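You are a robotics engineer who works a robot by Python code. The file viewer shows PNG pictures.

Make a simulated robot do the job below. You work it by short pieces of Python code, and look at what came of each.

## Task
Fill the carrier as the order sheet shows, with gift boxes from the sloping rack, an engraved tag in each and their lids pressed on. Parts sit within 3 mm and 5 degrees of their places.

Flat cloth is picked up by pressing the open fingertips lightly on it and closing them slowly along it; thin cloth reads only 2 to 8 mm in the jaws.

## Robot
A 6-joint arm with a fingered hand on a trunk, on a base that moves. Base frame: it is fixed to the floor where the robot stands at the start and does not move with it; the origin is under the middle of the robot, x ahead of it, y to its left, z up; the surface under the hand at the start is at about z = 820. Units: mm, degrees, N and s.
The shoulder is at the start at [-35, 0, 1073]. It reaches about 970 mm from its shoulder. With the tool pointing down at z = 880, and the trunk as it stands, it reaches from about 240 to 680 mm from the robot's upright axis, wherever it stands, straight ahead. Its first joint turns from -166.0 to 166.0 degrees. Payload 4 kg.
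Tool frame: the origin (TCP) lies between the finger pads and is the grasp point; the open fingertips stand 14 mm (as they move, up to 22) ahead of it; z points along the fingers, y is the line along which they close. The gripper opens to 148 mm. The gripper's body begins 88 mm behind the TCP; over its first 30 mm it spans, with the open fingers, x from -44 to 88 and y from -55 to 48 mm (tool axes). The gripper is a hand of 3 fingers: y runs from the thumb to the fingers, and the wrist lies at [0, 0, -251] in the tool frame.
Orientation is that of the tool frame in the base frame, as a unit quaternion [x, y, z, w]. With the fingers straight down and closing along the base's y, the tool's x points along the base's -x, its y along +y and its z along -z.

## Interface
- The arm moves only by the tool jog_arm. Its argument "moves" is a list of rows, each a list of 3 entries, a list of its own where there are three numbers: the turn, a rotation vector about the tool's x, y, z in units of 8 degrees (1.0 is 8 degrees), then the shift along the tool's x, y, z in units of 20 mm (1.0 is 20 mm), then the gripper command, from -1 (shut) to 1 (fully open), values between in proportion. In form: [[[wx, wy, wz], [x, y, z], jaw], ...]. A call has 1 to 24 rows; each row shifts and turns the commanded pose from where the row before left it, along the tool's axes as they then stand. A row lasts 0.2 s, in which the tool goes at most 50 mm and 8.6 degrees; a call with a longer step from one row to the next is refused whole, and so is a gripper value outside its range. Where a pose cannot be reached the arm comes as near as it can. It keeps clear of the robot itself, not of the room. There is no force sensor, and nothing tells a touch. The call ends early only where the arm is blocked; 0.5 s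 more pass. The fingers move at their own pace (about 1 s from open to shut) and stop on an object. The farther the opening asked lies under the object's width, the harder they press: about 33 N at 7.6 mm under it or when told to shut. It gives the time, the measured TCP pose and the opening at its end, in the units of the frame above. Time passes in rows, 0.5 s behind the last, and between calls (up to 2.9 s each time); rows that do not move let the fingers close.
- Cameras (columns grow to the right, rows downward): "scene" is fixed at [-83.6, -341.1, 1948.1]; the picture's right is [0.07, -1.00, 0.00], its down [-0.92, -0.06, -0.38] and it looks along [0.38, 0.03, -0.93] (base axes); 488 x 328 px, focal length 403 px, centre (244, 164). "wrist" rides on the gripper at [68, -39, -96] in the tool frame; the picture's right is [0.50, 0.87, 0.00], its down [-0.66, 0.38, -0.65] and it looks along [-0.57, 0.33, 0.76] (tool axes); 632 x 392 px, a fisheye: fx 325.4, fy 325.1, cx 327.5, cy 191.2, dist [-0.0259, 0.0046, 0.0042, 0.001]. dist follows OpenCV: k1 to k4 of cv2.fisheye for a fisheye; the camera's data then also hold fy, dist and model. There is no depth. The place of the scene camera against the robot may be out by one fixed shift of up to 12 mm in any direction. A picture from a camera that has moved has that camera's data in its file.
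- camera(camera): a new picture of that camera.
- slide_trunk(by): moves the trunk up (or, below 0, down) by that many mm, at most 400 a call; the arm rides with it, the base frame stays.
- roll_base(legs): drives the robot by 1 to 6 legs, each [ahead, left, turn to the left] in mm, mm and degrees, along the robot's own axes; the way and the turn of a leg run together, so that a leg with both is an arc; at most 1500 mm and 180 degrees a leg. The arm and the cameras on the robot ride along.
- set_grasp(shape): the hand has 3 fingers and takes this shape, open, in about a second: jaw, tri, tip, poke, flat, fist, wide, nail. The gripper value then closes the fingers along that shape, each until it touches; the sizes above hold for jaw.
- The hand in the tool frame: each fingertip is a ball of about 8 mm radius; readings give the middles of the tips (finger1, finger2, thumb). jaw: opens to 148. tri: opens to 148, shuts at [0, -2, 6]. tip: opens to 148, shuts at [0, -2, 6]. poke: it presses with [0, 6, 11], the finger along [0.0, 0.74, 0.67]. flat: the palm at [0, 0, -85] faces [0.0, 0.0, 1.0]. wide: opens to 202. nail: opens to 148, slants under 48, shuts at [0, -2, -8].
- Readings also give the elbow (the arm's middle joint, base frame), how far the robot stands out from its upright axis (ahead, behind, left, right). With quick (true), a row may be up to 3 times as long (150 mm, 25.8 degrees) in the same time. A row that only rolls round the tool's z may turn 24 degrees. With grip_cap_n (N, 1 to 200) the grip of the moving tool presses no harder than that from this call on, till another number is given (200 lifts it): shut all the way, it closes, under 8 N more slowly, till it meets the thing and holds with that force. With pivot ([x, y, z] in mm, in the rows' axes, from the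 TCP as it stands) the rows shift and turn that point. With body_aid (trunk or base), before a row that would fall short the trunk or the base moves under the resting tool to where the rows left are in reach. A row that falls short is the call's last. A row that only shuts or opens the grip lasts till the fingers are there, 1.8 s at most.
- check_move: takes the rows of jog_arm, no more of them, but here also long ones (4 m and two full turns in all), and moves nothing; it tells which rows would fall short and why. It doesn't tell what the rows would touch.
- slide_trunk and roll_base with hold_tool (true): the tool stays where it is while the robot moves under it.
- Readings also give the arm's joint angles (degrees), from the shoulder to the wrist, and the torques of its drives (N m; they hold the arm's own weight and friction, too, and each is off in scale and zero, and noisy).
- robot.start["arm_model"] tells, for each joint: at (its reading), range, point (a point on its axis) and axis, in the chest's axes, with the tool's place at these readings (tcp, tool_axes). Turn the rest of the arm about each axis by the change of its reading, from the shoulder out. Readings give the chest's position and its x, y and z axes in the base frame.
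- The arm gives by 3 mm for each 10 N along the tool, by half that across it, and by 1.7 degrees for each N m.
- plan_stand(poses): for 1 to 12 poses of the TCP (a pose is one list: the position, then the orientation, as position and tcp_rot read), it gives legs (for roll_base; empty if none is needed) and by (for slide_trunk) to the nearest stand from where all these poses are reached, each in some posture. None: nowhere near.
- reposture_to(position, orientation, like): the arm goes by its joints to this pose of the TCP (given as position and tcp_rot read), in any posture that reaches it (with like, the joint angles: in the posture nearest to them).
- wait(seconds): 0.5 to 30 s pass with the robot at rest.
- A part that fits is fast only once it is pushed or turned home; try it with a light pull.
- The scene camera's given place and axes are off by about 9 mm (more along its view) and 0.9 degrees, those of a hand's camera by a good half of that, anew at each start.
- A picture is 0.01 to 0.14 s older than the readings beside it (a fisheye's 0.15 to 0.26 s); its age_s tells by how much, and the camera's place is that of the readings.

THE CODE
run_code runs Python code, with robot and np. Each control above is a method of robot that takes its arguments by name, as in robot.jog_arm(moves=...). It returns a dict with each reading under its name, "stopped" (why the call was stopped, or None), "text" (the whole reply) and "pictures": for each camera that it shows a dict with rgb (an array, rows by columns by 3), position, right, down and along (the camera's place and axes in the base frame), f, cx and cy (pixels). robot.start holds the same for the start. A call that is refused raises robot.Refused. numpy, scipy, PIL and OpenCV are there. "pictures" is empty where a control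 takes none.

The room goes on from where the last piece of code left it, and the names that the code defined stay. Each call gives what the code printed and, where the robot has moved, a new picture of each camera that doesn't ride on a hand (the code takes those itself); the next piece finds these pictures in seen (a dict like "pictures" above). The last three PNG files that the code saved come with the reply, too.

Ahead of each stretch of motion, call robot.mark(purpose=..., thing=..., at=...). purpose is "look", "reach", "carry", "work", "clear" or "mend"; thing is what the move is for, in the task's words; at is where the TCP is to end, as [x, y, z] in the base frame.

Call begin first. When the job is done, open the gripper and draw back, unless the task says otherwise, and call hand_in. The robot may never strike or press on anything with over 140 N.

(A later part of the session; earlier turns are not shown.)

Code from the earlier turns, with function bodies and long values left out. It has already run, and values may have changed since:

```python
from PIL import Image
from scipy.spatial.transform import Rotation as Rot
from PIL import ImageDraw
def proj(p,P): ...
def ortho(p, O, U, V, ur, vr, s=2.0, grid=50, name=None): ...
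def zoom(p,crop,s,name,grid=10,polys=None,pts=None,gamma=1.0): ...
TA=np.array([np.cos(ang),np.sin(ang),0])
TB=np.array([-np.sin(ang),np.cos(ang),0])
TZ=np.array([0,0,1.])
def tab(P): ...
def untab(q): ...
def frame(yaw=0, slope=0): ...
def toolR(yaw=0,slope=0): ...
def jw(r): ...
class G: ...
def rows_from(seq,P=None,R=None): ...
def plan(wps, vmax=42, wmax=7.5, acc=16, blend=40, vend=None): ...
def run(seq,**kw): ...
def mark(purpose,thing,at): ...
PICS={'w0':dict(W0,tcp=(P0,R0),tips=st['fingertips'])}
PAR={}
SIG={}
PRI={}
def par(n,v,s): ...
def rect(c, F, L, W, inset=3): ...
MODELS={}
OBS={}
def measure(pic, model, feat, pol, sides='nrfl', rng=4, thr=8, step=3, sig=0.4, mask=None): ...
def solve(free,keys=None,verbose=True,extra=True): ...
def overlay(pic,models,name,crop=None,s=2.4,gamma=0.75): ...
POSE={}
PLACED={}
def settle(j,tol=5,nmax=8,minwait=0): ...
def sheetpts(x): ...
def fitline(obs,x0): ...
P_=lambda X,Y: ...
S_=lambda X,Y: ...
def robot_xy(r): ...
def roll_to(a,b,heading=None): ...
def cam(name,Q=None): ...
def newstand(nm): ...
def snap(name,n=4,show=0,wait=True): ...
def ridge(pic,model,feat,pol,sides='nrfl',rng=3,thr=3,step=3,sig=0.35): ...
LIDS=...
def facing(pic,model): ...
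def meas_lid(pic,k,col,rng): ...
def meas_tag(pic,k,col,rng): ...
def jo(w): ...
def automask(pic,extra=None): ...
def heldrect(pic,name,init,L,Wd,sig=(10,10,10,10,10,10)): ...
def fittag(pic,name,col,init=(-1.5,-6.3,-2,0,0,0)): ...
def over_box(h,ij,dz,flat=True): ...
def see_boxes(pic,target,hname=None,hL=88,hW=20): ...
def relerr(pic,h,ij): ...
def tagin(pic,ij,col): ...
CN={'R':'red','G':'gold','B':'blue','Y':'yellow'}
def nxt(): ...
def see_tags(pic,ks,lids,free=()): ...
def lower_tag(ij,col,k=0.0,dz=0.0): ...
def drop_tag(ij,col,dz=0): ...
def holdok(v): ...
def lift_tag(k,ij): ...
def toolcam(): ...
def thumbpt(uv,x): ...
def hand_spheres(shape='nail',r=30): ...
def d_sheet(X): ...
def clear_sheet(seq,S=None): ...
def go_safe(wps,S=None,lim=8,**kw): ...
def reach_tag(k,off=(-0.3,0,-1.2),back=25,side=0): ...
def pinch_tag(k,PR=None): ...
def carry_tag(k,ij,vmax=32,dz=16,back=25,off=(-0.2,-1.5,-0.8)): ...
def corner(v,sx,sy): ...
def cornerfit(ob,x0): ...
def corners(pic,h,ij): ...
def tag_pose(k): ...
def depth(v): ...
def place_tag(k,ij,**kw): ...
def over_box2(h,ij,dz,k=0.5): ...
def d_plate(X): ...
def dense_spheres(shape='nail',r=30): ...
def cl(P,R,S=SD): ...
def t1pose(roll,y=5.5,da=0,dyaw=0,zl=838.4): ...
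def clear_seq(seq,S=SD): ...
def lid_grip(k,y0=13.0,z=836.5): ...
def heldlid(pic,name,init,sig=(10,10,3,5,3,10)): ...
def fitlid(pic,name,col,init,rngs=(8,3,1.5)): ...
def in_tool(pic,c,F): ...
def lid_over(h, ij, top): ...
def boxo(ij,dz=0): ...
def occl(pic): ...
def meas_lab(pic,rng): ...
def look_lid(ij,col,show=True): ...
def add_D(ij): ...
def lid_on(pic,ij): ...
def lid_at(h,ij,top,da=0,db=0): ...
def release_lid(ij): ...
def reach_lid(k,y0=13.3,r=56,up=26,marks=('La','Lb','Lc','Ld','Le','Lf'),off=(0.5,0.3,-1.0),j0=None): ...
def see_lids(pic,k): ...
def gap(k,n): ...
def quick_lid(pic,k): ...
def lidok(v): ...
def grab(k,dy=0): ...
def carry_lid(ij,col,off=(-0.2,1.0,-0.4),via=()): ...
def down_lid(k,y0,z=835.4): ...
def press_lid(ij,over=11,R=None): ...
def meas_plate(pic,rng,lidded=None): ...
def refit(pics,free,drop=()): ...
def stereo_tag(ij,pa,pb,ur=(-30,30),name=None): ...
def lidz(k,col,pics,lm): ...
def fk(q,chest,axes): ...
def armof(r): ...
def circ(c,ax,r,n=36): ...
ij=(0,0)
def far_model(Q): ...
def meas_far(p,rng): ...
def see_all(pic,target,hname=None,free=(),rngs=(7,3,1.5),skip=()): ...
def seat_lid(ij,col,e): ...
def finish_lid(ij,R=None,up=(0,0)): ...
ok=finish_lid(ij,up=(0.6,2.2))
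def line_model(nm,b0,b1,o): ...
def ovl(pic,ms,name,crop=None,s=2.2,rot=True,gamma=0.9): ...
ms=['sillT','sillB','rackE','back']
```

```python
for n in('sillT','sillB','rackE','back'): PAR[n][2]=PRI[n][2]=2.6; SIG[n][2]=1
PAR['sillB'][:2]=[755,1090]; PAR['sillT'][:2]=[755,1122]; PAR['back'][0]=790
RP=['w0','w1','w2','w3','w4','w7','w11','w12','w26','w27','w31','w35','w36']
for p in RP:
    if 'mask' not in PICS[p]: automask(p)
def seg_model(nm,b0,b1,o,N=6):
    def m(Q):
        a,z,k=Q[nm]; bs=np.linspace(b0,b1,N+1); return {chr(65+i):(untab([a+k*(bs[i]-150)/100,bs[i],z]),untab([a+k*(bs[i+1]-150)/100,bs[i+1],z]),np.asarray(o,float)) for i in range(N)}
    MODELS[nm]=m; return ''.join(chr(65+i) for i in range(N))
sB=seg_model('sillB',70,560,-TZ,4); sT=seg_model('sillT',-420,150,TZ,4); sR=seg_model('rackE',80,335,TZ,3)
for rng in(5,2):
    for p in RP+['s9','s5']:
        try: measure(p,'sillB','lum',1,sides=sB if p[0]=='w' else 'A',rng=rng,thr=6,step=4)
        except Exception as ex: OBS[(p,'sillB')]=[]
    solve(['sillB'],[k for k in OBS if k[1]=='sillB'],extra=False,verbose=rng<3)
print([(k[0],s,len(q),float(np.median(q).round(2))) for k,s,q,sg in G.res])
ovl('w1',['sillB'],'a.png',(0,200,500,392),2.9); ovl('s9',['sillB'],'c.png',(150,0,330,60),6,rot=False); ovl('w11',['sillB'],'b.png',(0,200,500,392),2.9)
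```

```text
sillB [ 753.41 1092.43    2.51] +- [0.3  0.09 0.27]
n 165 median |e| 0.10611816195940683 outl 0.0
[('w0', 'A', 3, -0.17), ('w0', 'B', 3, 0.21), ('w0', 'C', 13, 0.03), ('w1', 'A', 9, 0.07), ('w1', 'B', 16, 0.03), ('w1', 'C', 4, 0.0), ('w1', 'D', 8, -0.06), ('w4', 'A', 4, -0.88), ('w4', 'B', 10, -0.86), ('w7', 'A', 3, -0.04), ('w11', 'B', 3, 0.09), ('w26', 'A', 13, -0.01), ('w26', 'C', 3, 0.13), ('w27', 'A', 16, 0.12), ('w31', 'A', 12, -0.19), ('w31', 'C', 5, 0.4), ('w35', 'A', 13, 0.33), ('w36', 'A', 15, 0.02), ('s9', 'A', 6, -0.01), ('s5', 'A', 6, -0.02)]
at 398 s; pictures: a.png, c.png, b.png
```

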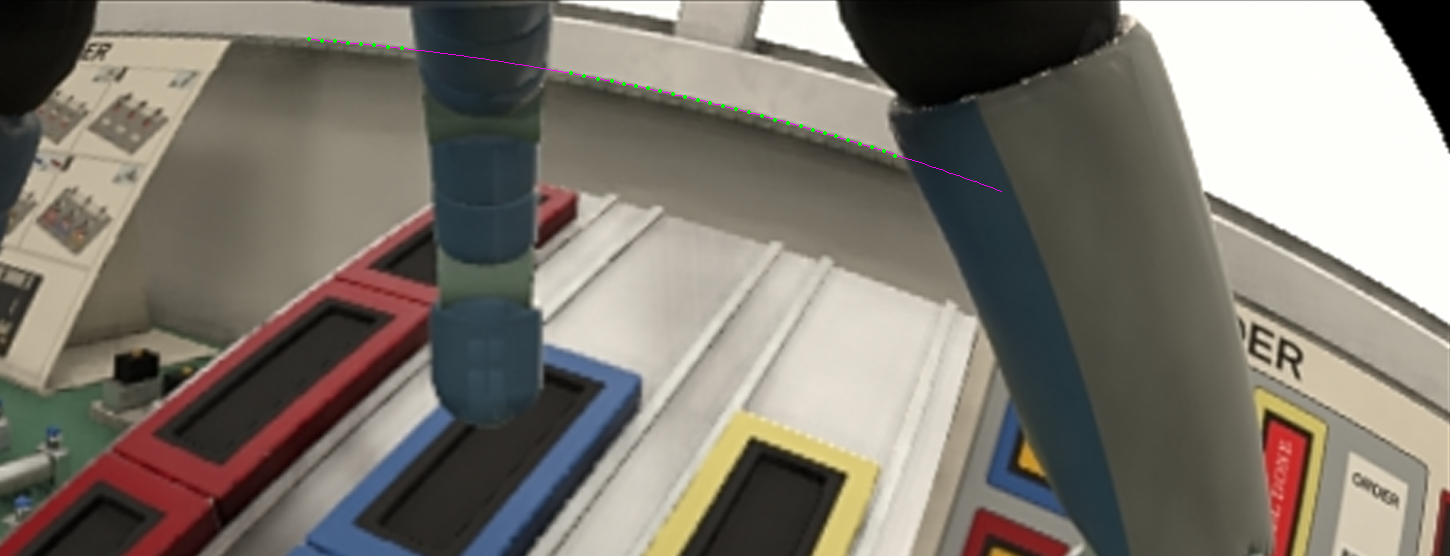

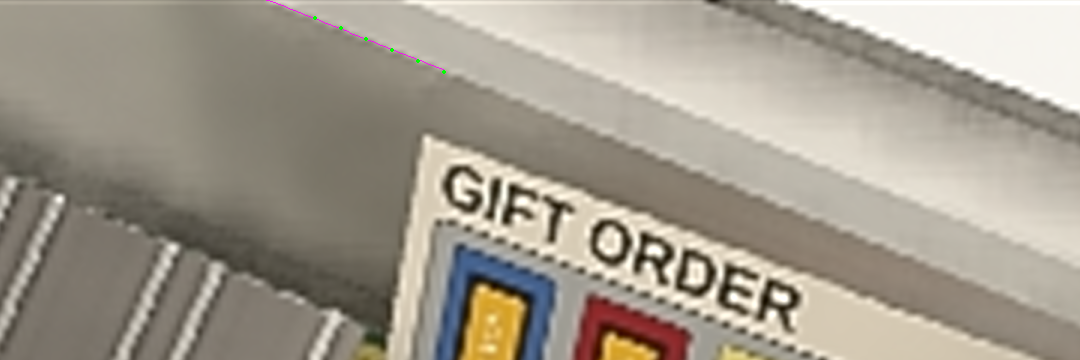

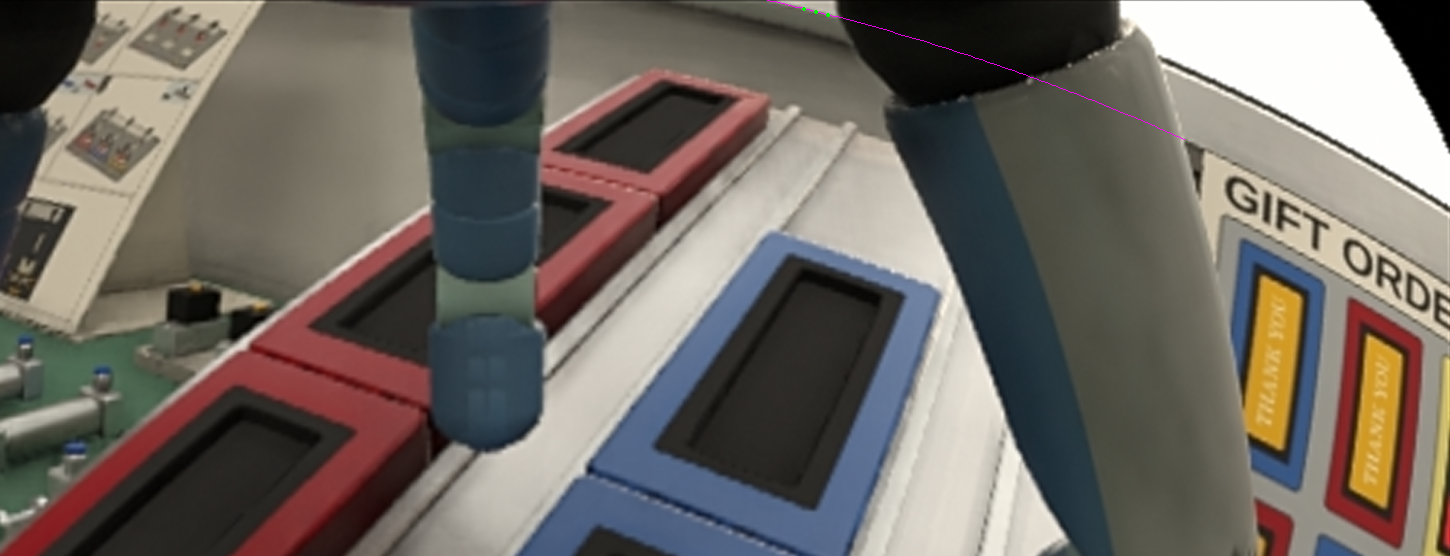

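```python
for rng in(4,2):
    for p in ['w0','w1','w2','w7','w11','w26','w35']:
        measure(p,'rackE','lum',1,sides=sR,rng=rng,thr=15,step=3)
    for p in ['s9']: measure(p,'rackE','lum',1,sides=sR,rng=2,thr=4,step=2)
    solve(['rackE'],[k for k in OBS if k[1]=='rackE'],extra=False,verbose=rng<3)
print([(k[0],s,len(q),float(np.median(q).round(2))) for k,s,q,sg in G.res])
par('wallU',[805,1092.4,2.5],[20,.1,.1]); sW=seg_model('wallU',70,460,-TZ,3)
for rng in(5,2):
    for p in ['w26','w27','w35','w36']: measure(p,'wallU','lum',1,sides=sW,rng=rng,thr=6,step=3)
    solve(['wallU'],[k for k in OBS if k[1]=='wallU'],extra=False,verbose=rng<3)
sK=seg_model('back',-680,-380,TA,2); PAR['back'][:]=[790,819.6,2.5]; PRI['back']=PAR['back'].copy()
for rng in(12,4,2):
    measure('w139','back','grn',1,sides=sK,rng=rng,thr=5,step=4); measure('s9','back','grn',1,sides=sK,rng=min(rng,4),thr=5,step=4)
    solve(['back'],[k for k in OBS if k[1]=='back'],extra=False,verbose=rng<3)
print([(k[0],s,len(q),float(np.median(q).round(2))) for k,s,q,sg in G.res])
# where is the lid seen?
C0=untab([733,148,831]); tiles=[]; names=[]
for n in PICS:
    if n[0]!='w' or 'tcp' not in PICS[n]: continue
    c=cam(n); d=C0-c['position']
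    if d@c['along']/np.linalg.norm(d)<0.3: continue
    uv=proj(c,C0)
    if not(0<uv[0]<632 and 0<uv[1]<400): continue
    im=ortho(c,untab([0,0,831]),-TB,-TA,(-260,-40),(-800,-660),s=0.5).astype(int); y=((im[...,0]>110)&(im[...,1]>100)&(im[...,2]<0.7*im[...,1])).sum()
    if y>40: names.append((n,int(y),tab(c['position']).round(0).tolist()))
print(names)
```

```text
rackE [ 659.41 1021.28    2.13] +- [0.36 0.06 0.36]
n 214 median |e| 0.15398862872327154 outl 0.04205607476635514
[('w0', 'B', 16, -0.19), ('w0', 'C', 13, -0.07), ('w1', 'A', 16, 0.03), ('w1', 'B', 16, -0.0), ('w1', 'C', 5, 0.02), ('w2', 'A', 8, 0.1), ('w2', 'B', 17, 0.02), ('w2', 'C', 7, -0.04), ('w7', 'A', 9, 0.13), ('w7', 'B', 16, 0.05), ('w7', 'C', 6, 0.03), ('w11', 'B', 7, -0.06), ('w11', 'C', 5, -0.0), ('w26', 'A', 13, 0.13), ('w35', 'A', 13, -0.28), ('w35', 'C', 7, -0.13), ('s9', 'A', 14, 0.14), ('s9', 'B', 13, 0.17), ('s9', 'C', 13, -0.06)]
wallU [ 821.08 1092.39    2.51] +- [0.84 0.1  0.1 ]
n 81 median |e| 0.12147966029139994 outl 0.0
back [789.63 819.59   2.64] +- [1.84 0.5  0.3 ]
n 48 median |e| 0.05395303918449727 outl 0.0
[('w139', 'B', 23, -0.03), ('s9', 'A', 13, 0.03), ('s9', 'B', 12, -0.0)]
[('w0', 72, [292.0, 23.0, 1238.0]), ('w1', 1395, [190.0, 93.0, 1046.0]), ('w2', 2763, [226.0, 97.0, 982.0]), ('w3', 5808, [236.0, 100.0, 958.0]), ('w4', 2541, [220.0, 98.0, 996.0]), ('w5', 1411, [395.0, -210.0, 967.0]), ('w6', 1071, [396.0, -209.0, 946.0]), ('w8', 3337, [236.0, 100.0, 960.0]), ('w13', 1381, [403.0, -42.0, 965.0]), ('w14', 1455, [402.0, -41.0, 948.0]), ('w19', 833, [248.0, -124.0, 963.0]), ('w20', 541, [248.0, -126.0, 948.0]), ('w21', 372, [246.0, -126.0, 945.0]), ('w22', 1245, [403.0, -26.0, 971.0]), ('w23', 1361, [403.0, -28.0, 949.0]), ('w24', 1286, [402.0, -44.0, 953.0]), ('w25', 1281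, [401.0, -42.0, 946.0]), ('w28', 742, [400.0, -129.0, 964.0]), ('w29', 710, [401.0, -127.0, 949.0]), ('w30', 677, [400.0, -127.0, 947.0]), ('w33', 972, [250.0, -38.0, 961.0]), ('w34', 543, [249.0, -36.0, 946.0]), ('w37', 208, [244.0, -294.0, 963.0]), ('w39', 198, [261.0, -624.0, 1034.0]), ('w45', 1438, [397.0, -219.0, 954.0]), ('w46', 1331, [395.0, -219.0, 943.0]), ('w47', 1321, [395.0, -218.0, 944.0]), ('w53', 770, [251.0, -127.0, 959.0]), ('w59', 1474, [398.0, -47.0, 959.0]), ('w60', 1478, [398.0, -43.0, 945.0]), ('w61', 1460, [399.0, -42.0, 945.0]), ('w65', 1416, [398.0, -132.0, 958.0]), ('w66', 1412, [375.0, -118.0, 938.0]), ('w67', 1427, [375.0, -117.0, 929.0]), ('w68', 1398, [376.0, -116.0, 944.0]), ('w69', 96, [512.0, -518.0, 944.0]), ('w71', 107, [511.0, -519.0, 946.0]), ('w72', 840, [248.0, -46.0, 958.0]), ('w73', 302, [247.0, -41.0, 945.0]), ('w74', 301, [247.0, -41.0, 945.0]), ('w75', 301, [247.0, -41.0, 945.0]), ('w76', 298, [248.0, -46.0, 945.0]), ('w77', 368, [514.0, -476.0, 944.0]), ('w78', 281, [515.0, -474.0, 929.0]), ('w79', 366, [514.0, -477.0, 946.0]), ('w83', 507, [513.0, -440.0, 938.0]), ('w84', 573, [513.0, -434.0, 924.0]), ('w85', 622, [512.0, -440.0, 941.0]), ('w87', 105, [242.0, -306.0, 943.0]), ('w88', 97, [242.0, -305.0, 943.0]), ('w89', 132, [381.0, -403.0, 957.0]), ('w91', 139, [380.0, -402.0, 958.0]), ('w98', 129, [243.0, -308.0, 958.0]), ('w100', 279, [251.0, -294.0, 963.0]), ('w105', 124, [372.0, -483.0, 933.0]), ('w106', 282, [373.0, -483.0, 932.0]), ('w111', 117, [245.0, -222.0, 958.0]), ('w112', 285, [366.0, -559.0, 951.0]), ('w113', 242, [368.0, -558.0, 933.0]), ('w114', 634, [400.0, -127.0, 960.0]), ('w115', 662, [400.0, -125.0, 949.0]), ('w116', 1055, [400.0, -125.0, 949.0]), ('w117', 1442, [400.0, -141.0, 958.0]), ('w118', 660, [359.0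, -635.0, 951.0]), ('w119', 560, [360.0, -637.0, 934.0]), ('w120', 733, [252.0, -37.0, 962.0]), ('w121', 1005, [250.0, -36.0, 960.0]), ('w122', 617, [251.0, -36.0, 949.0]), ('w123', 603, [251.0, -36.0, 949.0]), ('w124', 905, [250.0, -49.0, 957.0]), ('w127', 650, [249.0, -119.0, 961.0]), ('w128', 823, [250.0, -119.0, 960.0]), ('w131', 868, [247.0, -131.0, 958.0]), ('w132', 944, [248.0, -131.0, 960.0]), ('w133', 413, [248.0, -120.0, 950.0]), ('w134', 417, [248.0, -120.0, 949.0]), ('w135', 975, [256.0, -120.0, 961.0]), ('w136', 680, [246.0, -120.0, 956.0]), ('w137', 410, [247.0, -118.0, 949.0]), ('w138', 405, [247.0, -118.0, 949.0]), ('w141', 1276, [402.0, -46.0, 962.0]), ('w142', 1109, [400.0, -39.0, 956.0]), ('w143', 1138, [400.0, -40.0, 946.0]), ('w144', 1194, [400.0, -40.0, 948.0]), ('w145', 1548, [402.0, -53.0, 958.0])]
at 398 s; pictures: none, as the robot has not moved
```

```python
par('Lg',[733,148,90],[20,20,20]); POSE['Lg']=lambda Q:(untab([Q['Lg'][0],Q['Lg'][1],Q['lid'][4]]),frame(Q['Lg'][2]))
MODELS['Lgg']=lambda Q:rect(*POSE['Lg'](Q),*Q['lid'][2:4],3); MODELS['Lgo']=lambda Q:rect(*POSE['Lg'](Q),*Q['lid'][0:2],3)
MODELS['Lgb']=lambda Q:rect(POSE['Lg'](Q)[0]-TZ*11.4,POSE['Lg'](Q)[1],*Q['lid'][0:2],3)
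LIDS['Lg']=([733,148,90],'Y')
def sheet_of(pics,name,ms=('Lgo',),half=(45,25),s=5,gamma=0.6):
    tl=[]
    for n in pics:
        uv=proj(cam(n),POSE['Lg'](PAR)[0]); hh=half if n[0]=='w' else (half[0]/2,half[1]/2)
        crop=(uv[0]-hh[0],uv[1]-hh[1],uv[0]+hh[0],uv[1]+hh[1]); ovl(n,ms,'t.png',crop,s*(1 if n[0]=='w' else 2),rot=n[0]=='w',gamma=gamma); I=Image.open('t.png').convert('RGB').resize((int(2*half[0]*s),int(2*half[1]*s))); ImageDraw.Draw(I).text((3,3),n,fill=(255,255,0)); tl.append(np.array(I))
    while len(tl)%3: tl.append(tl[0]*0)
    Image.fromarray(np.concatenate([np.concatenate(tl[i:i+3],1) for i in range(0,len(tl),3)])).save(name)
sheet_of(['w145','w141','w142','w61','w13','w22','w120','w33','w72','w0','s9','w124'],'a.png',())
sheet_of(['w145','w141','w142','w61','w13','w22','w120','w33','w72','w0','s9','w124'],'b.png')
import os; os.remove('t.png')
```

```text
at 398 s; pictures: a.png, b.png
```

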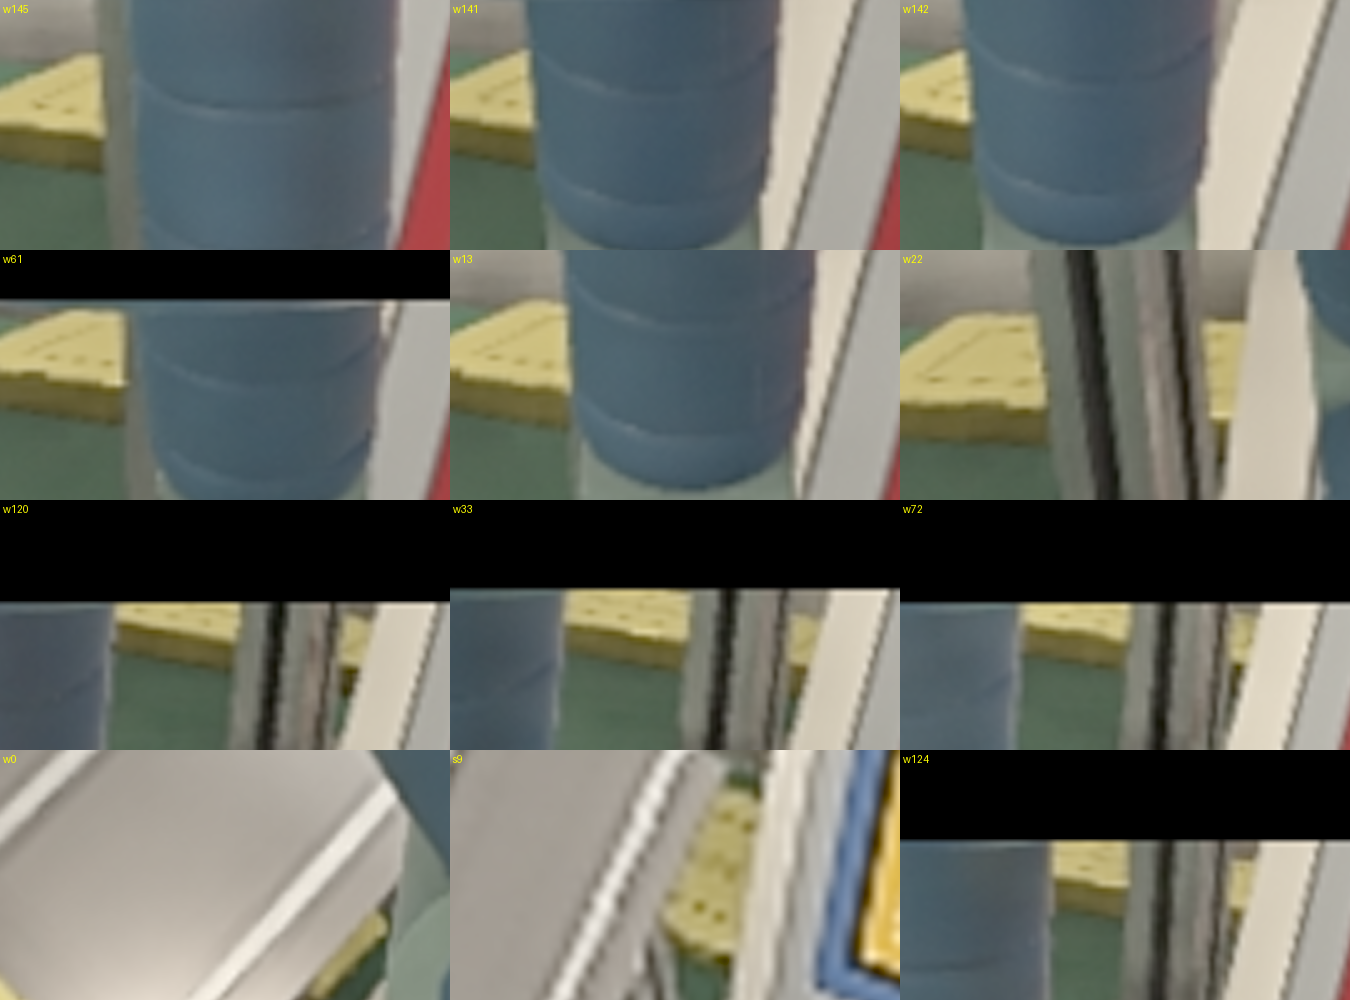

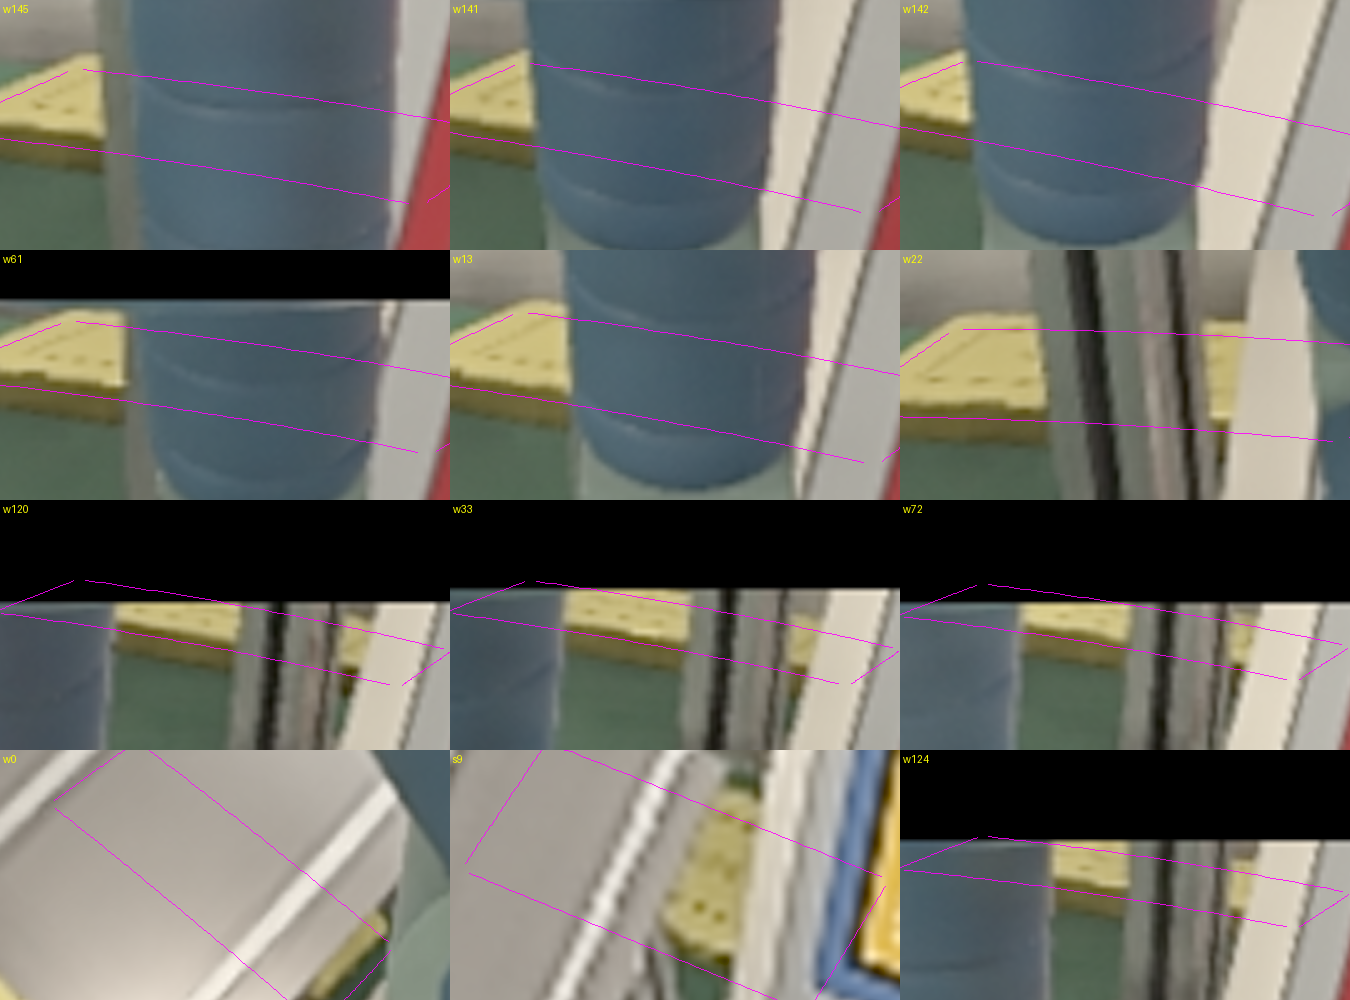

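```python
LP=['w145','w141','w142','w61','w13','w22','w23','w120','w33','w72','w124']
PAR['Lg'][:]=[742,152,90]; keepm={p:PICS[p].get('mask') for p in LP+['w0']}
for p in LP+['w0']: PICS[p]['mask']=None
for rng in(4,2,1.5):
    for p in LP:
        measure(p,'Lgo','yel',1,sides='rf',rng=rng,thr=12,step=2); measure(p,'Lgb','yel',1,sides='l',rng=rng,thr=6,step=2)
    measure('s9','Lgo','yel',1,sides='r',rng=2,thr=8,step=1); measure('s9','Lgb','yel',1,sides='l',rng=2,thr=6,step=1)
    solve(['Lg'],[k for k in OBS if k[1] in('Lgo','Lgb')],extra=False,verbose=rng<2)
for p in keepm: PICS[p]['mask']=keepm[p]
print([(k[0],k[1],s,len(q),float(np.median(q).round(2))) for k,s,q,sg in G.res])
sheet_of(['w145','w141','w142','w61','w13','w22','w120','w33','w72','w0','s9','w124'],'b.png',('Lgo','Lgb')); os.remove('t.png')
```

```text
Lg [745.33 153.98  89.97] +- [0.28 0.22 0.39]
n 281 median |e| 0.4062556506923875 outl 0.0
[('w145', 'Lgo', 'f', 12, 0.25), ('w145', 'Lgb', 'l', 15, -0.3), ('w141', 'Lgo', 'f', 11, 0.07), ('w141', 'Lgb', 'l', 14, -0.32), ('w142', 'Lgo', 'f', 11, 0.28), ('w142', 'Lgb', 'l', 13, -0.5), ('w61', 'Lgo', 'f', 11, 0.1), ('w61', 'Lgb', 'l', 18, -0.34), ('w13', 'Lgo', 'r', 4, -0.59), ('w13', 'Lgo', 'f', 12, -0.56), ('w13', 'Lgb', 'l', 17, 0.55), ('w22', 'Lgo', 'r', 11, -0.54), ('w22', 'Lgo', 'f', 12, -0.3), ('w22', 'Lgb', 'l', 20, 0.5), ('w23', 'Lgo', 'r', 9, -0.35), ('w23', 'Lgo', 'f', 12, 0.08), ('w23', 'Lgb', 'l', 21, 0.39), ('w120', 'Lgb', 'l', 12, -0.59), ('w33', 'Lgb', 'l', 13, -0.4), ('w72', 'Lgb', 'l', 10, -0.41), ('w124', 'Lgb', 'l', 7, -0.71), ('s9', 'Lgo', 'r', 6, -0.57), ('s9', 'Lgb', 'l', 10, -0.05)]
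at 398 s; pictures: b.png
```

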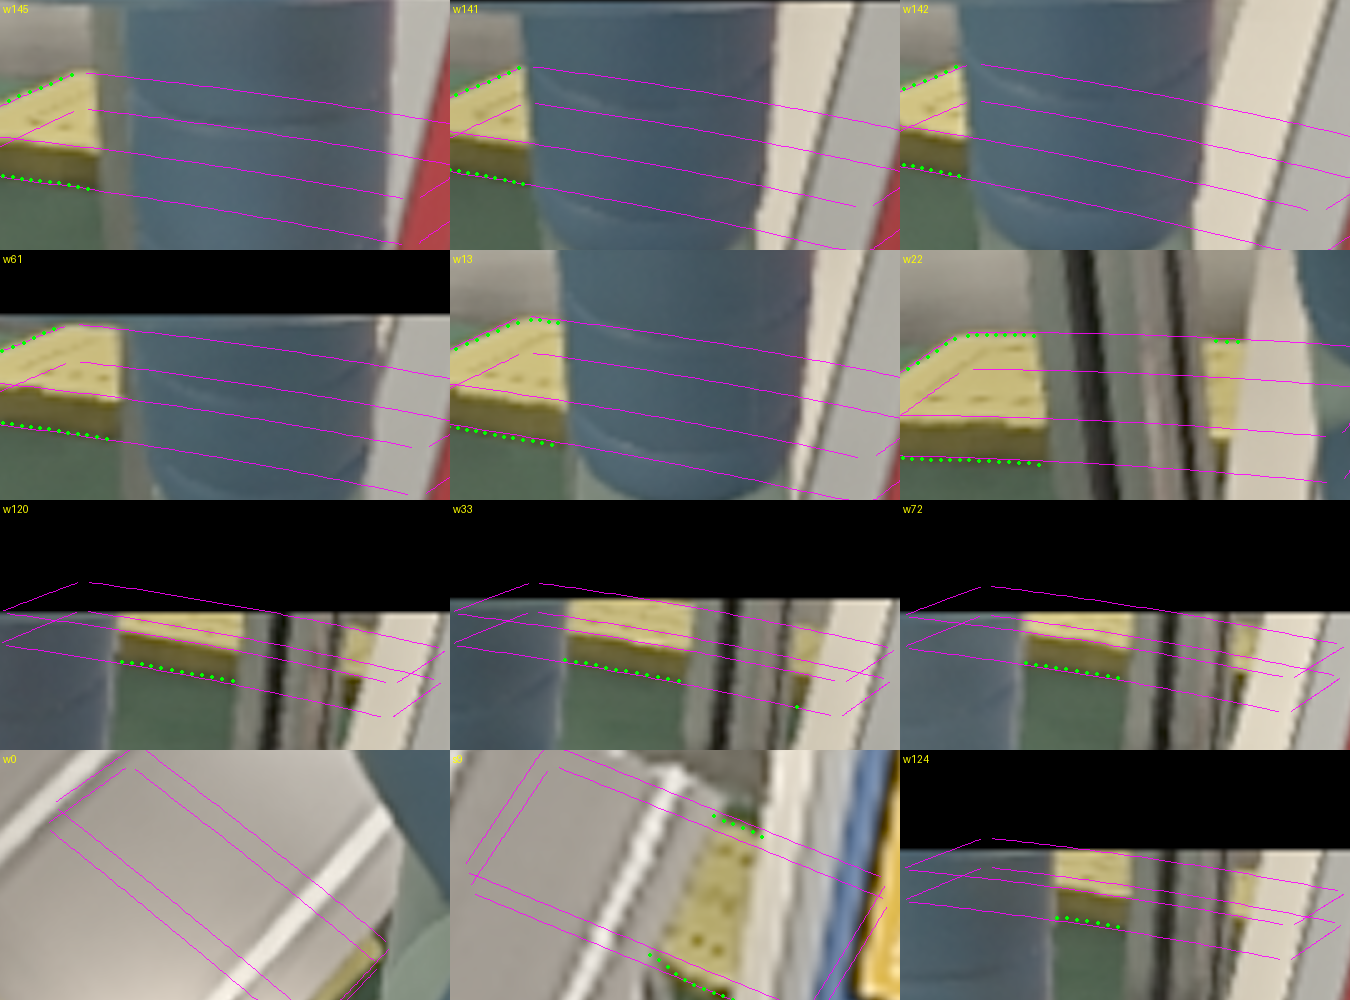

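```python
ortho(cam('s9'),untab([0,0,820]),-TB,-TA,(-760,-280),(-860,-400),s=2.4,grid=50,name='a.png')
zoom(PICS['w35'],(280,190,520,330),5.5,'b.png',10,gamma=0.8)
zoom(PICS['s9'],(55,10,145,80),12,'c.png',5,gamma=0.8)
print(tab(cam('w35')['position']),tab(cam('s9')['position']))
```

```text
[230.21 278.96 981.61] [  54.01 -352.73 1936.08]
at 398 s; pictures: a.png, b.png, c.png
```

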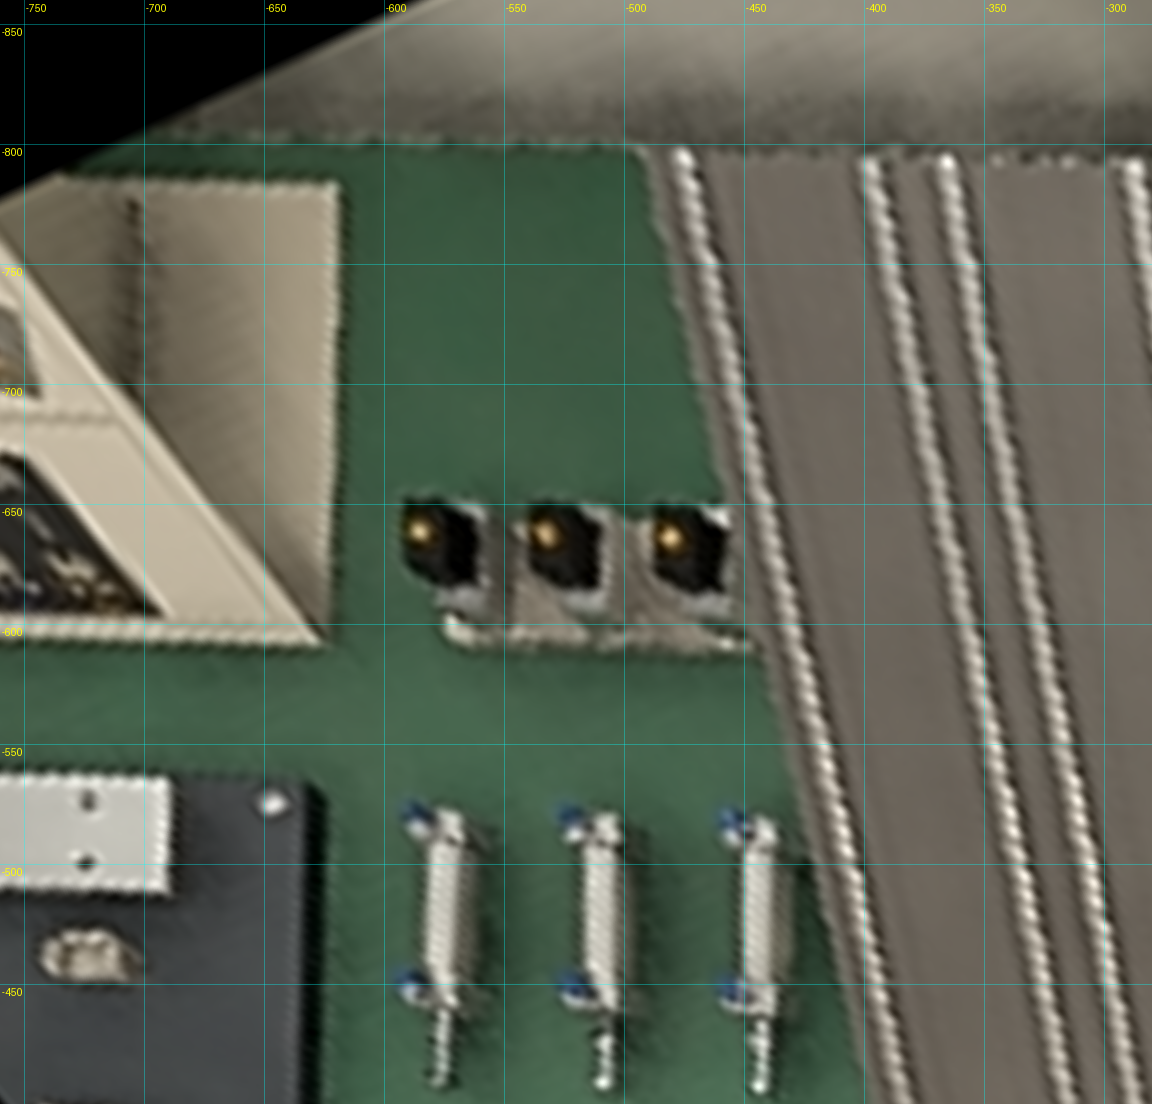

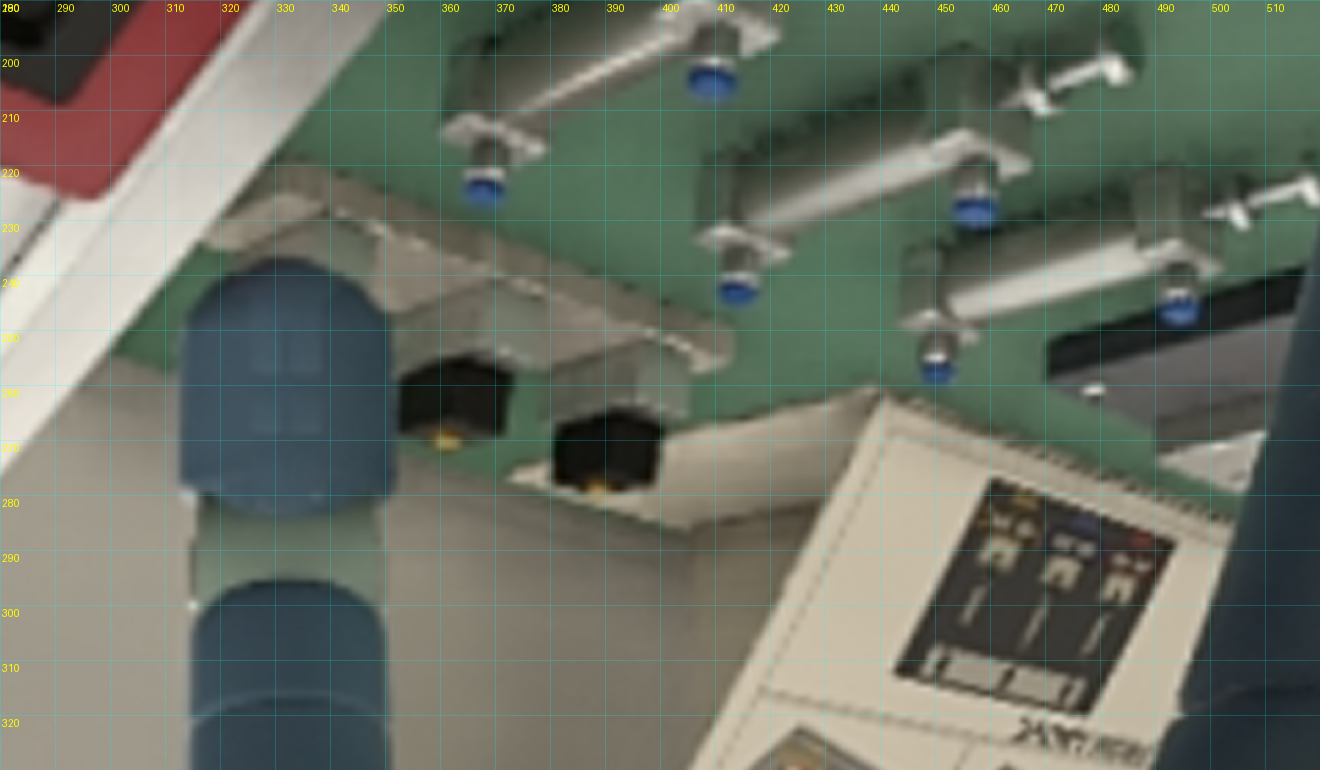

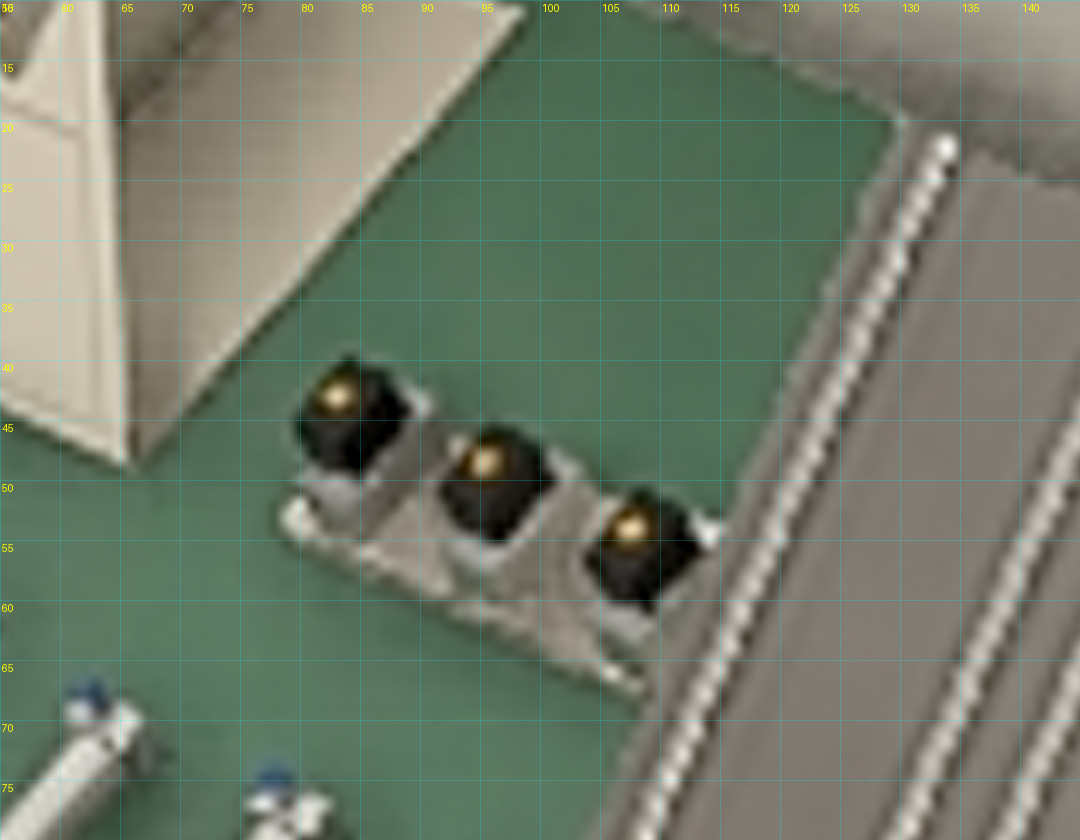

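```python
from scipy.optimize import least_squares
def ik(P,R,chest,axes,q0):
    idx=[0,1,3,4,5,6]
    def f(x):
        q=np.zeros(7); q[idx]=x; p,r,_=fk(q,chest,axes); return np.r_[p-P,Rot.from_matrix(r@R.T).as_rotvec(degrees=True)*5]
    s=least_squares(f,np.array(q0,float)[idx]); q=np.zeros(7); q[idx]=s.x; return q,np.abs(s.fun).max()
WF=frame(-1.45); WO=untab([0,150,0])
def wallc(X): q=(X-WO)@WF; return q[...,0],q[...,1]+150,q[...,2]     # a (square to the wall), b, z
def dbox(u,lo,hi):
    d=np.stack([np.maximum(lo[i]-u[i],u[i]-hi[i]) for i in range(3)],-1); return np.where(d.max(-1)<0,d.max(-1),np.linalg.norm(np.maximum(d,0),axis=-1))
def obst(X):
    a,b,z=wallc(X); o={}
    o['sill']=dbox((a,b,z),(753.2,-450,1092.4),(900,1500,1124)); o['wall']=np.where(z>1100,800,820.5)-a
    cs,sn=np.cos(np.radians(24)),np.sin(np.radians(24)); u=(a-659.3)*cs+(z-1021.3)*sn; w=-(a-659.3)*sn+(z-1021.3)*cs
    o['rack']=dbox((u,b,w),(-460,80,-18),(0,360,6))
    o['post']=np.minimum(dbox((a,b,z),(605,85,800),(640,120,1000)),dbox((a,b,z),(605,325,800),(640,365,1000)))
    o['sheet']=d_sheet(X); o['sback']=dbox((a,b,z),(570,-350,800),(775,82,826))
    u=(a-580)*0.5+(z-823)*0.866; w=-(a-580)*0.866+(z-823)*0.5
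    o['nsheet']=dbox((u,b,w),(0,635,-200),(300,1100,0)); o['block']=dbox((a,b,z),(575,435,800),(635,595,868)); o['cyl']=dbox((a,b,z),(390,430,800),(520,610,850))
    return o
def arm_pts(q,chest,axes,r=56,lid=None):
    P,R,J=fk(q,chest,axes); S=hand_spheres('jaw',r); out={'hand':np.c_[P+S[:,:3]@R.T,S[:,3]]}
    w,ax=J[5]; out['wrist']=np.concatenate([np.c_[circ(w+ax*d,ax,31,40),np.full(40,4.0)] for d in(-36,-18,0,18,36)])
    out['neck']=np.array([np.r_[P-R[:,2]*d,33] for d in np.arange(160,240,8)])
    f0,fa=J[4]; out['fore']=np.array([np.r_[w-fa*d+ax*s,38] for d in np.arange(70,330,20) for s in(-15,15)])
    if lid is not None:
        L=np.array([[x,y,z] for x in(-66,0,66) for y in(-44,17) for z in(3,15)]); out['lid']=np.c_[P+L@R.T,np.full(len(L),1.0)]
    return out
def clearance(q,chest,axes,r=56,lid=None,n=3):
    res=[]
    for part,S in arm_pts(q,chest,axes,r,lid).items():
        for nm,d in obst(S[:,:3]).items(): res.append((round(float((d-S[:,3]).min()),1),part,nm))
    return sorted(res)[:n]
def chest_at(a0,b0):
    x,y,h=robot_xy(G.last); d=untab([a0,b0,0])-[x,y,0]; return np.array(G.last['chest position'])+d,G.last['chest axes']
def Rtool(yaw,tilt):    # tilt: top of the hand leans toward the robot, about the wall's line
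    return Rot.from_rotvec(-WF[:,1]*np.radians(tilt)).as_matrix()@toolR(yaw)
print(tab(Rtool(90,5)[:,2]),tab(Rtool(90,5)[:,1]),[wallc(untab(p)) for p in([657,69,1021],[664,342,1021],[620,88,900],[640,425,860],[592,622,823])])
def lg_pose(tilt,dyaw=0,y0=13.5,zf=828.9):
    c,F=POSE['Lg'](PAR); R=Rtool(PAR['Lg'][2]+dyaw,tilt); t=c+F[:,1]*(y0+28); t[2]=zf; return t-R@np.array([0,28,6.]),R
for b0 in(200,230,260,290,320):
    ch,ax=chest_at(92,b0)
    for tilt in(4,5,6):
        P,R=lg_pose(tilt); q,err=ik(P,R,ch,ax,[30,50,0,60,3,60,170]); print(b0,tilt,tab(P).round(0),q.round(0),clearance(q,ch,ax))
```

```text
[ 0.09 -0.   -1.  ] [-1.   -0.   -0.09] [(array(658.84), np.float64(85.65104154236933), array(1021.)), (array(658.93), np.float64(358.7407556841248), array(1021.)), (array(621.37), np.float64(103.70868831888046), array(900.)), (array(632.84), np.float64(441.10686834169206), array(860.)), (array(579.87), np.float64(636.8291670857006), array(823.))]
200 4 [731. 154. 837.] [ 26.  50.   0.  62.   5.  55. 175.] [(-8.7, 'hand', 'sheet'), (2.6, 'wrist', 'sill'), (11.9, 'hand', 'rack')]
200 5 [731. 154. 837.] [ 26.  49.   0.  64.   5.  53. 174.] [(-8.6, 'hand', 'sheet'), (7.0, 'wrist', 'sill'), (9.4, 'hand', 'rack')]
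200 6 [731. 154. 838.] [ 26.  49.   0.  66.   6.  51. 174.] [(-8.5, 'hand', 'sheet'), (7.0, 'hand', 'rack'), (11.4, 'wrist', 'sill')]
230 4 [731. 154. 837.] [ 29.  51.   0.  61.   6.  55. 172.] [(-8.7, 'hand', 'sheet'), (0.9, 'wrist', 'sill'), (11.9, 'hand', 'rack')]
230 5 [731. 154. 837.] [ 29.  50.   0.  63.   6.  54. 171.] [(-8.6, 'hand', 'sheet'), (5.3, 'wrist', 'sill'), (9.4, 'hand', 'rack')]
230 6 [731. 154. 838.] [ 29.  49.   0.  65.   6.  52. 171.] [(-8.5, 'hand', 'sheet'), (7.0, 'hand', 'rack'), (9.7, 'wrist', 'sill')]
260 4 [731. 154. 837.] [ 32.  52.   0.  60.   7.  56. 169.] [(-8.7, 'hand', 'sheet'), (-0.5, 'wrist', 'sill'), (11.9, 'hand', 'rack')]
260 5 [731. 154. 837.] [ 32.  51.   0.  62.   7.  54. 169.] [(-8.6, 'hand', 'sheet'), (3.8, 'wrist', 'sill'), (9.4, 'hand', 'rack')]
260 6 [731. 154. 838.] [ 32.  50.   0.  64.   7.  52. 168.] [(-8.5, 'hand', 'sheet'), (7.0, 'hand', 'rack'), (8.2, 'wrist', 'sill')]
290 4 [731. 154. 837.] [ 34.  53.   0.  58.   7.  57. 166.] [(-8.7, 'hand', 'sheet'), (-1.8, 'wrist', 'sill'), (11.9, 'hand', 'rack')]
290 5 [731. 154. 837.] [ 34.  52.   0.  60.   7.  55. 166.] [(-8.6, 'hand', 'sheet'), (2.5, 'wrist', 'sill'), (9.4, 'hand', 'rack')]
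290 6 [731. 154. 838.] [ 34.  51.   0.  62.   8.  53. 165.] [(-8.5, 'hand', 'sheet'), (6.8, 'wrist', 'sill'), (7.0, 'hand', 'rack')]
320 4 [731. 154. 837.] [ 37.  54.   0.  56.   8.  58. 163.] [(-8.7, 'hand', 'sheet'), (-3.0, 'wrist', 'sill'), (11.9, 'hand', 'rack')]
320 5 [731. 154. 837.] [ 37.  53.   0.  58.   8.  57. 163.] [(-8.6, 'hand', 'sheet'), (1.4, 'wrist', 'sill'), (9.4, 'hand', 'rack')]
320 6 [731. 154. 838.] [ 37.  53.   0.  59.   8.  55. 163.] [(-8.5, 'hand', 'sheet'), (5.4, 'wrist', 'sill'), (7.0, 'hand', 'rack')]
at 398 s; pictures: none, as the robot has not moved
```

```python
def wp(a,b,z): return WO+WF@np.array([a,b-150,z])
def hand2(r):
    S=[]; chain=[(36,-92,12),(np.interp(r,[8,45,56,82],[56,62,66,64]),-50,11),(np.interp(r,[8,45,56,82],[22,50,58,76]),-19,10),(r,6,9.3)]
    for d in([.866,.5],[-.866,.5],[0,-1]):
        for a,b in zip(chain[:-1],chain[1:]):
            for t in np.linspace(0,1,6): q=np.array(a)*(1-t)+np.array(b)*t; S.append([q[0]*d[0],q[0]*d[1],q[1],q[2]])
    for z,rr in((-100,41),(-112,41),(-124,38),(-138,26),(-152,18)):
        for a in np.radians(np.arange(0,360,20)): S.append([rr*np.cos(a),rr*np.sin(a),z,14])
    S+=[[74,-42,-104,18],[60,-34,-122,12]]
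    return np.array(S)
_ob=obst
def obst(X):
    o=_ob(X); o['sheet']=d_plate(X); return o
def arm_pts(q,chest,axes,r=56,lid=None):
    P,R,J=fk(q,chest,axes); S=hand2(r); out={'hand':np.c_[P+S[:,:3]@R.T,S[:,3]]}
    w,ax=J[5]; out['wrist']=np.concatenate([np.c_[circ(w+ax*d,ax,31,40),np.full(40,4.0)] for d in(-36,-18,0,18,36)])
    out['neck']=np.array([np.r_[P-R[:,2]*d,33] for d in np.arange(160,240,8)])
    f0,fa=J[4]; out['fore']=np.array([np.r_[w-fa*d+ax*s,38] for d in np.arange(70,330,20) for s in(-15,15)])
    if lid is not None:
        L=np.array([[x,y,z] for x in(-66,-33,0,33,66) for y in(-44,17) for z in(3,15)]); out['lid']=np.c_[P+L@R.T,np.full(len(L),1.0)]
    return out
def rj(j): return (j+1)/2*74+8
def audit(seq,ch,ax,q0,lid=None,off=0,offR=np.eye(3),every=1,show=True):
    q=np.array(q0,float); worst=[]
    for i,(p,R,j) in enumerate(seq):
        q,err=ik(p+off,offR@R,ch,ax,q); c=clearance(q,ch,ax,rj(j) if lid is None else 50,lid,2); worst.append(c[0][0])
        if show and (i%every==0 or i==len(seq)-1): print(i,np.round(wallc(p+off)).astype(int),'q',q[[0,1,3,4,5,6]].round(0).astype(int),'%.0f'%err if err>0.5 else '',c)
    return min(worst),q
def wr(aw,b,z,yaw,tilt):
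    # pose from the wrist's distance from the wall line, the TCP's b and height
    R=Rtool(yaw,tilt); return wp(aw+251*np.sin(np.radians(tilt)),b,z),R
A4,B4=92,258
x,y,h=robot_xy(G.last); D=untab([A4,B4,0])-[x,y,0]; print('roll',tab(D))
LOOK=untab([622,448,1078]); R_l=toolR(-130)
seq1=plan([(G.P+TZ*24,G.R,G.j,9),(G.P+TZ*80-TB*10,toolR(-8),G.j),((G.P+TZ*80)*0.45+(LOOK-D)*0.55,toolR(-68),jw(35)),(LOOK-D,R_l,jw(45))],blend=30,wmax=8.2)
w,q=audit(seq1,G.last['chest position'],G.last['chest axes'],G.last['joint angles'],every=2); print(len(seq1),w)
ch,ax=chest_at(A4,B4)
print('riding',min(clearance(q,np.array(G.last['chest position'])+D*t,ax,45)[0] for t in np.linspace(0,1,30)))
print(robot.check_move(moves=rows_from(seq1[:24]))['text'])
```

```text
roll [ 10.4  584.11   0.  ]
0 [471  -1 860] q [-15  30  97  -4  43 -47]  [(28.2, 'hand', 'rack'), (73.9, 'neck', 'rack')]
2 [471  -2 878] q [-15  28  97  -4  45 -47]  [(36.2, 'hand', 'rack'), (85.8, 'neck', 'rack')]
4 [474 -11 926] q [-15  24  96  -3  51 -43]  [(57.2, 'hand', 'rack'), (96.3, 'hand', 'post')]
6 [491 -25 952] q [-12  22  93  -3  55 -30]  [(70.6, 'hand', 'rack'), (103.2, 'hand', 'sheet')]
8 [513 -39 973] q [-10  22  90  -2  59 -18]  [(79.4, 'hand', 'rack'), (95.6, 'hand', 'sheet')]
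10 [534 -54 994] q [-7 22 86 -1 63 -5]  [(88.2, 'hand', 'sheet'), (90.2, 'hand', 'rack')]
12 [ 555  -69 1014] q [-4 23 81 -1 66  8]  [(82.4, 'hand', 'sheet'), (103.3, 'hand', 'rack')]
14 [ 572  -83 1032] q [-2 23 77  0 70 22]  [(81.8, 'hand', 'sheet'), (119.5, 'hand', 'rack')]
16 [ 589  -96 1049] q [ 0 24 73  0 73 36]  [(69.6, 'hand', 'sheet'), (111.6, 'hand', 'sill')]
18 [ 606 -110 1065] q [ 2 25 68  0 77 49]  [(55.9, 'hand', 'sheet'), (84.6, 'hand', 'sill')]
20 [ 619 -121 1078] q [ 3 27 64  1 80 60]  [(46.8, 'hand', 'sheet'), (66.0, 'hand', 'sill')]
21 28.2
riding (35.9, 'hand', 'rack')
every row is in reach
fingertips at the last pose, as now bent (base frame): [[519.0, -371.0, 1070.0], [499.0, -381.0, 1070.0], [501.0, -359.0, 1071.0]]
at 398 s; pictures: scene
```

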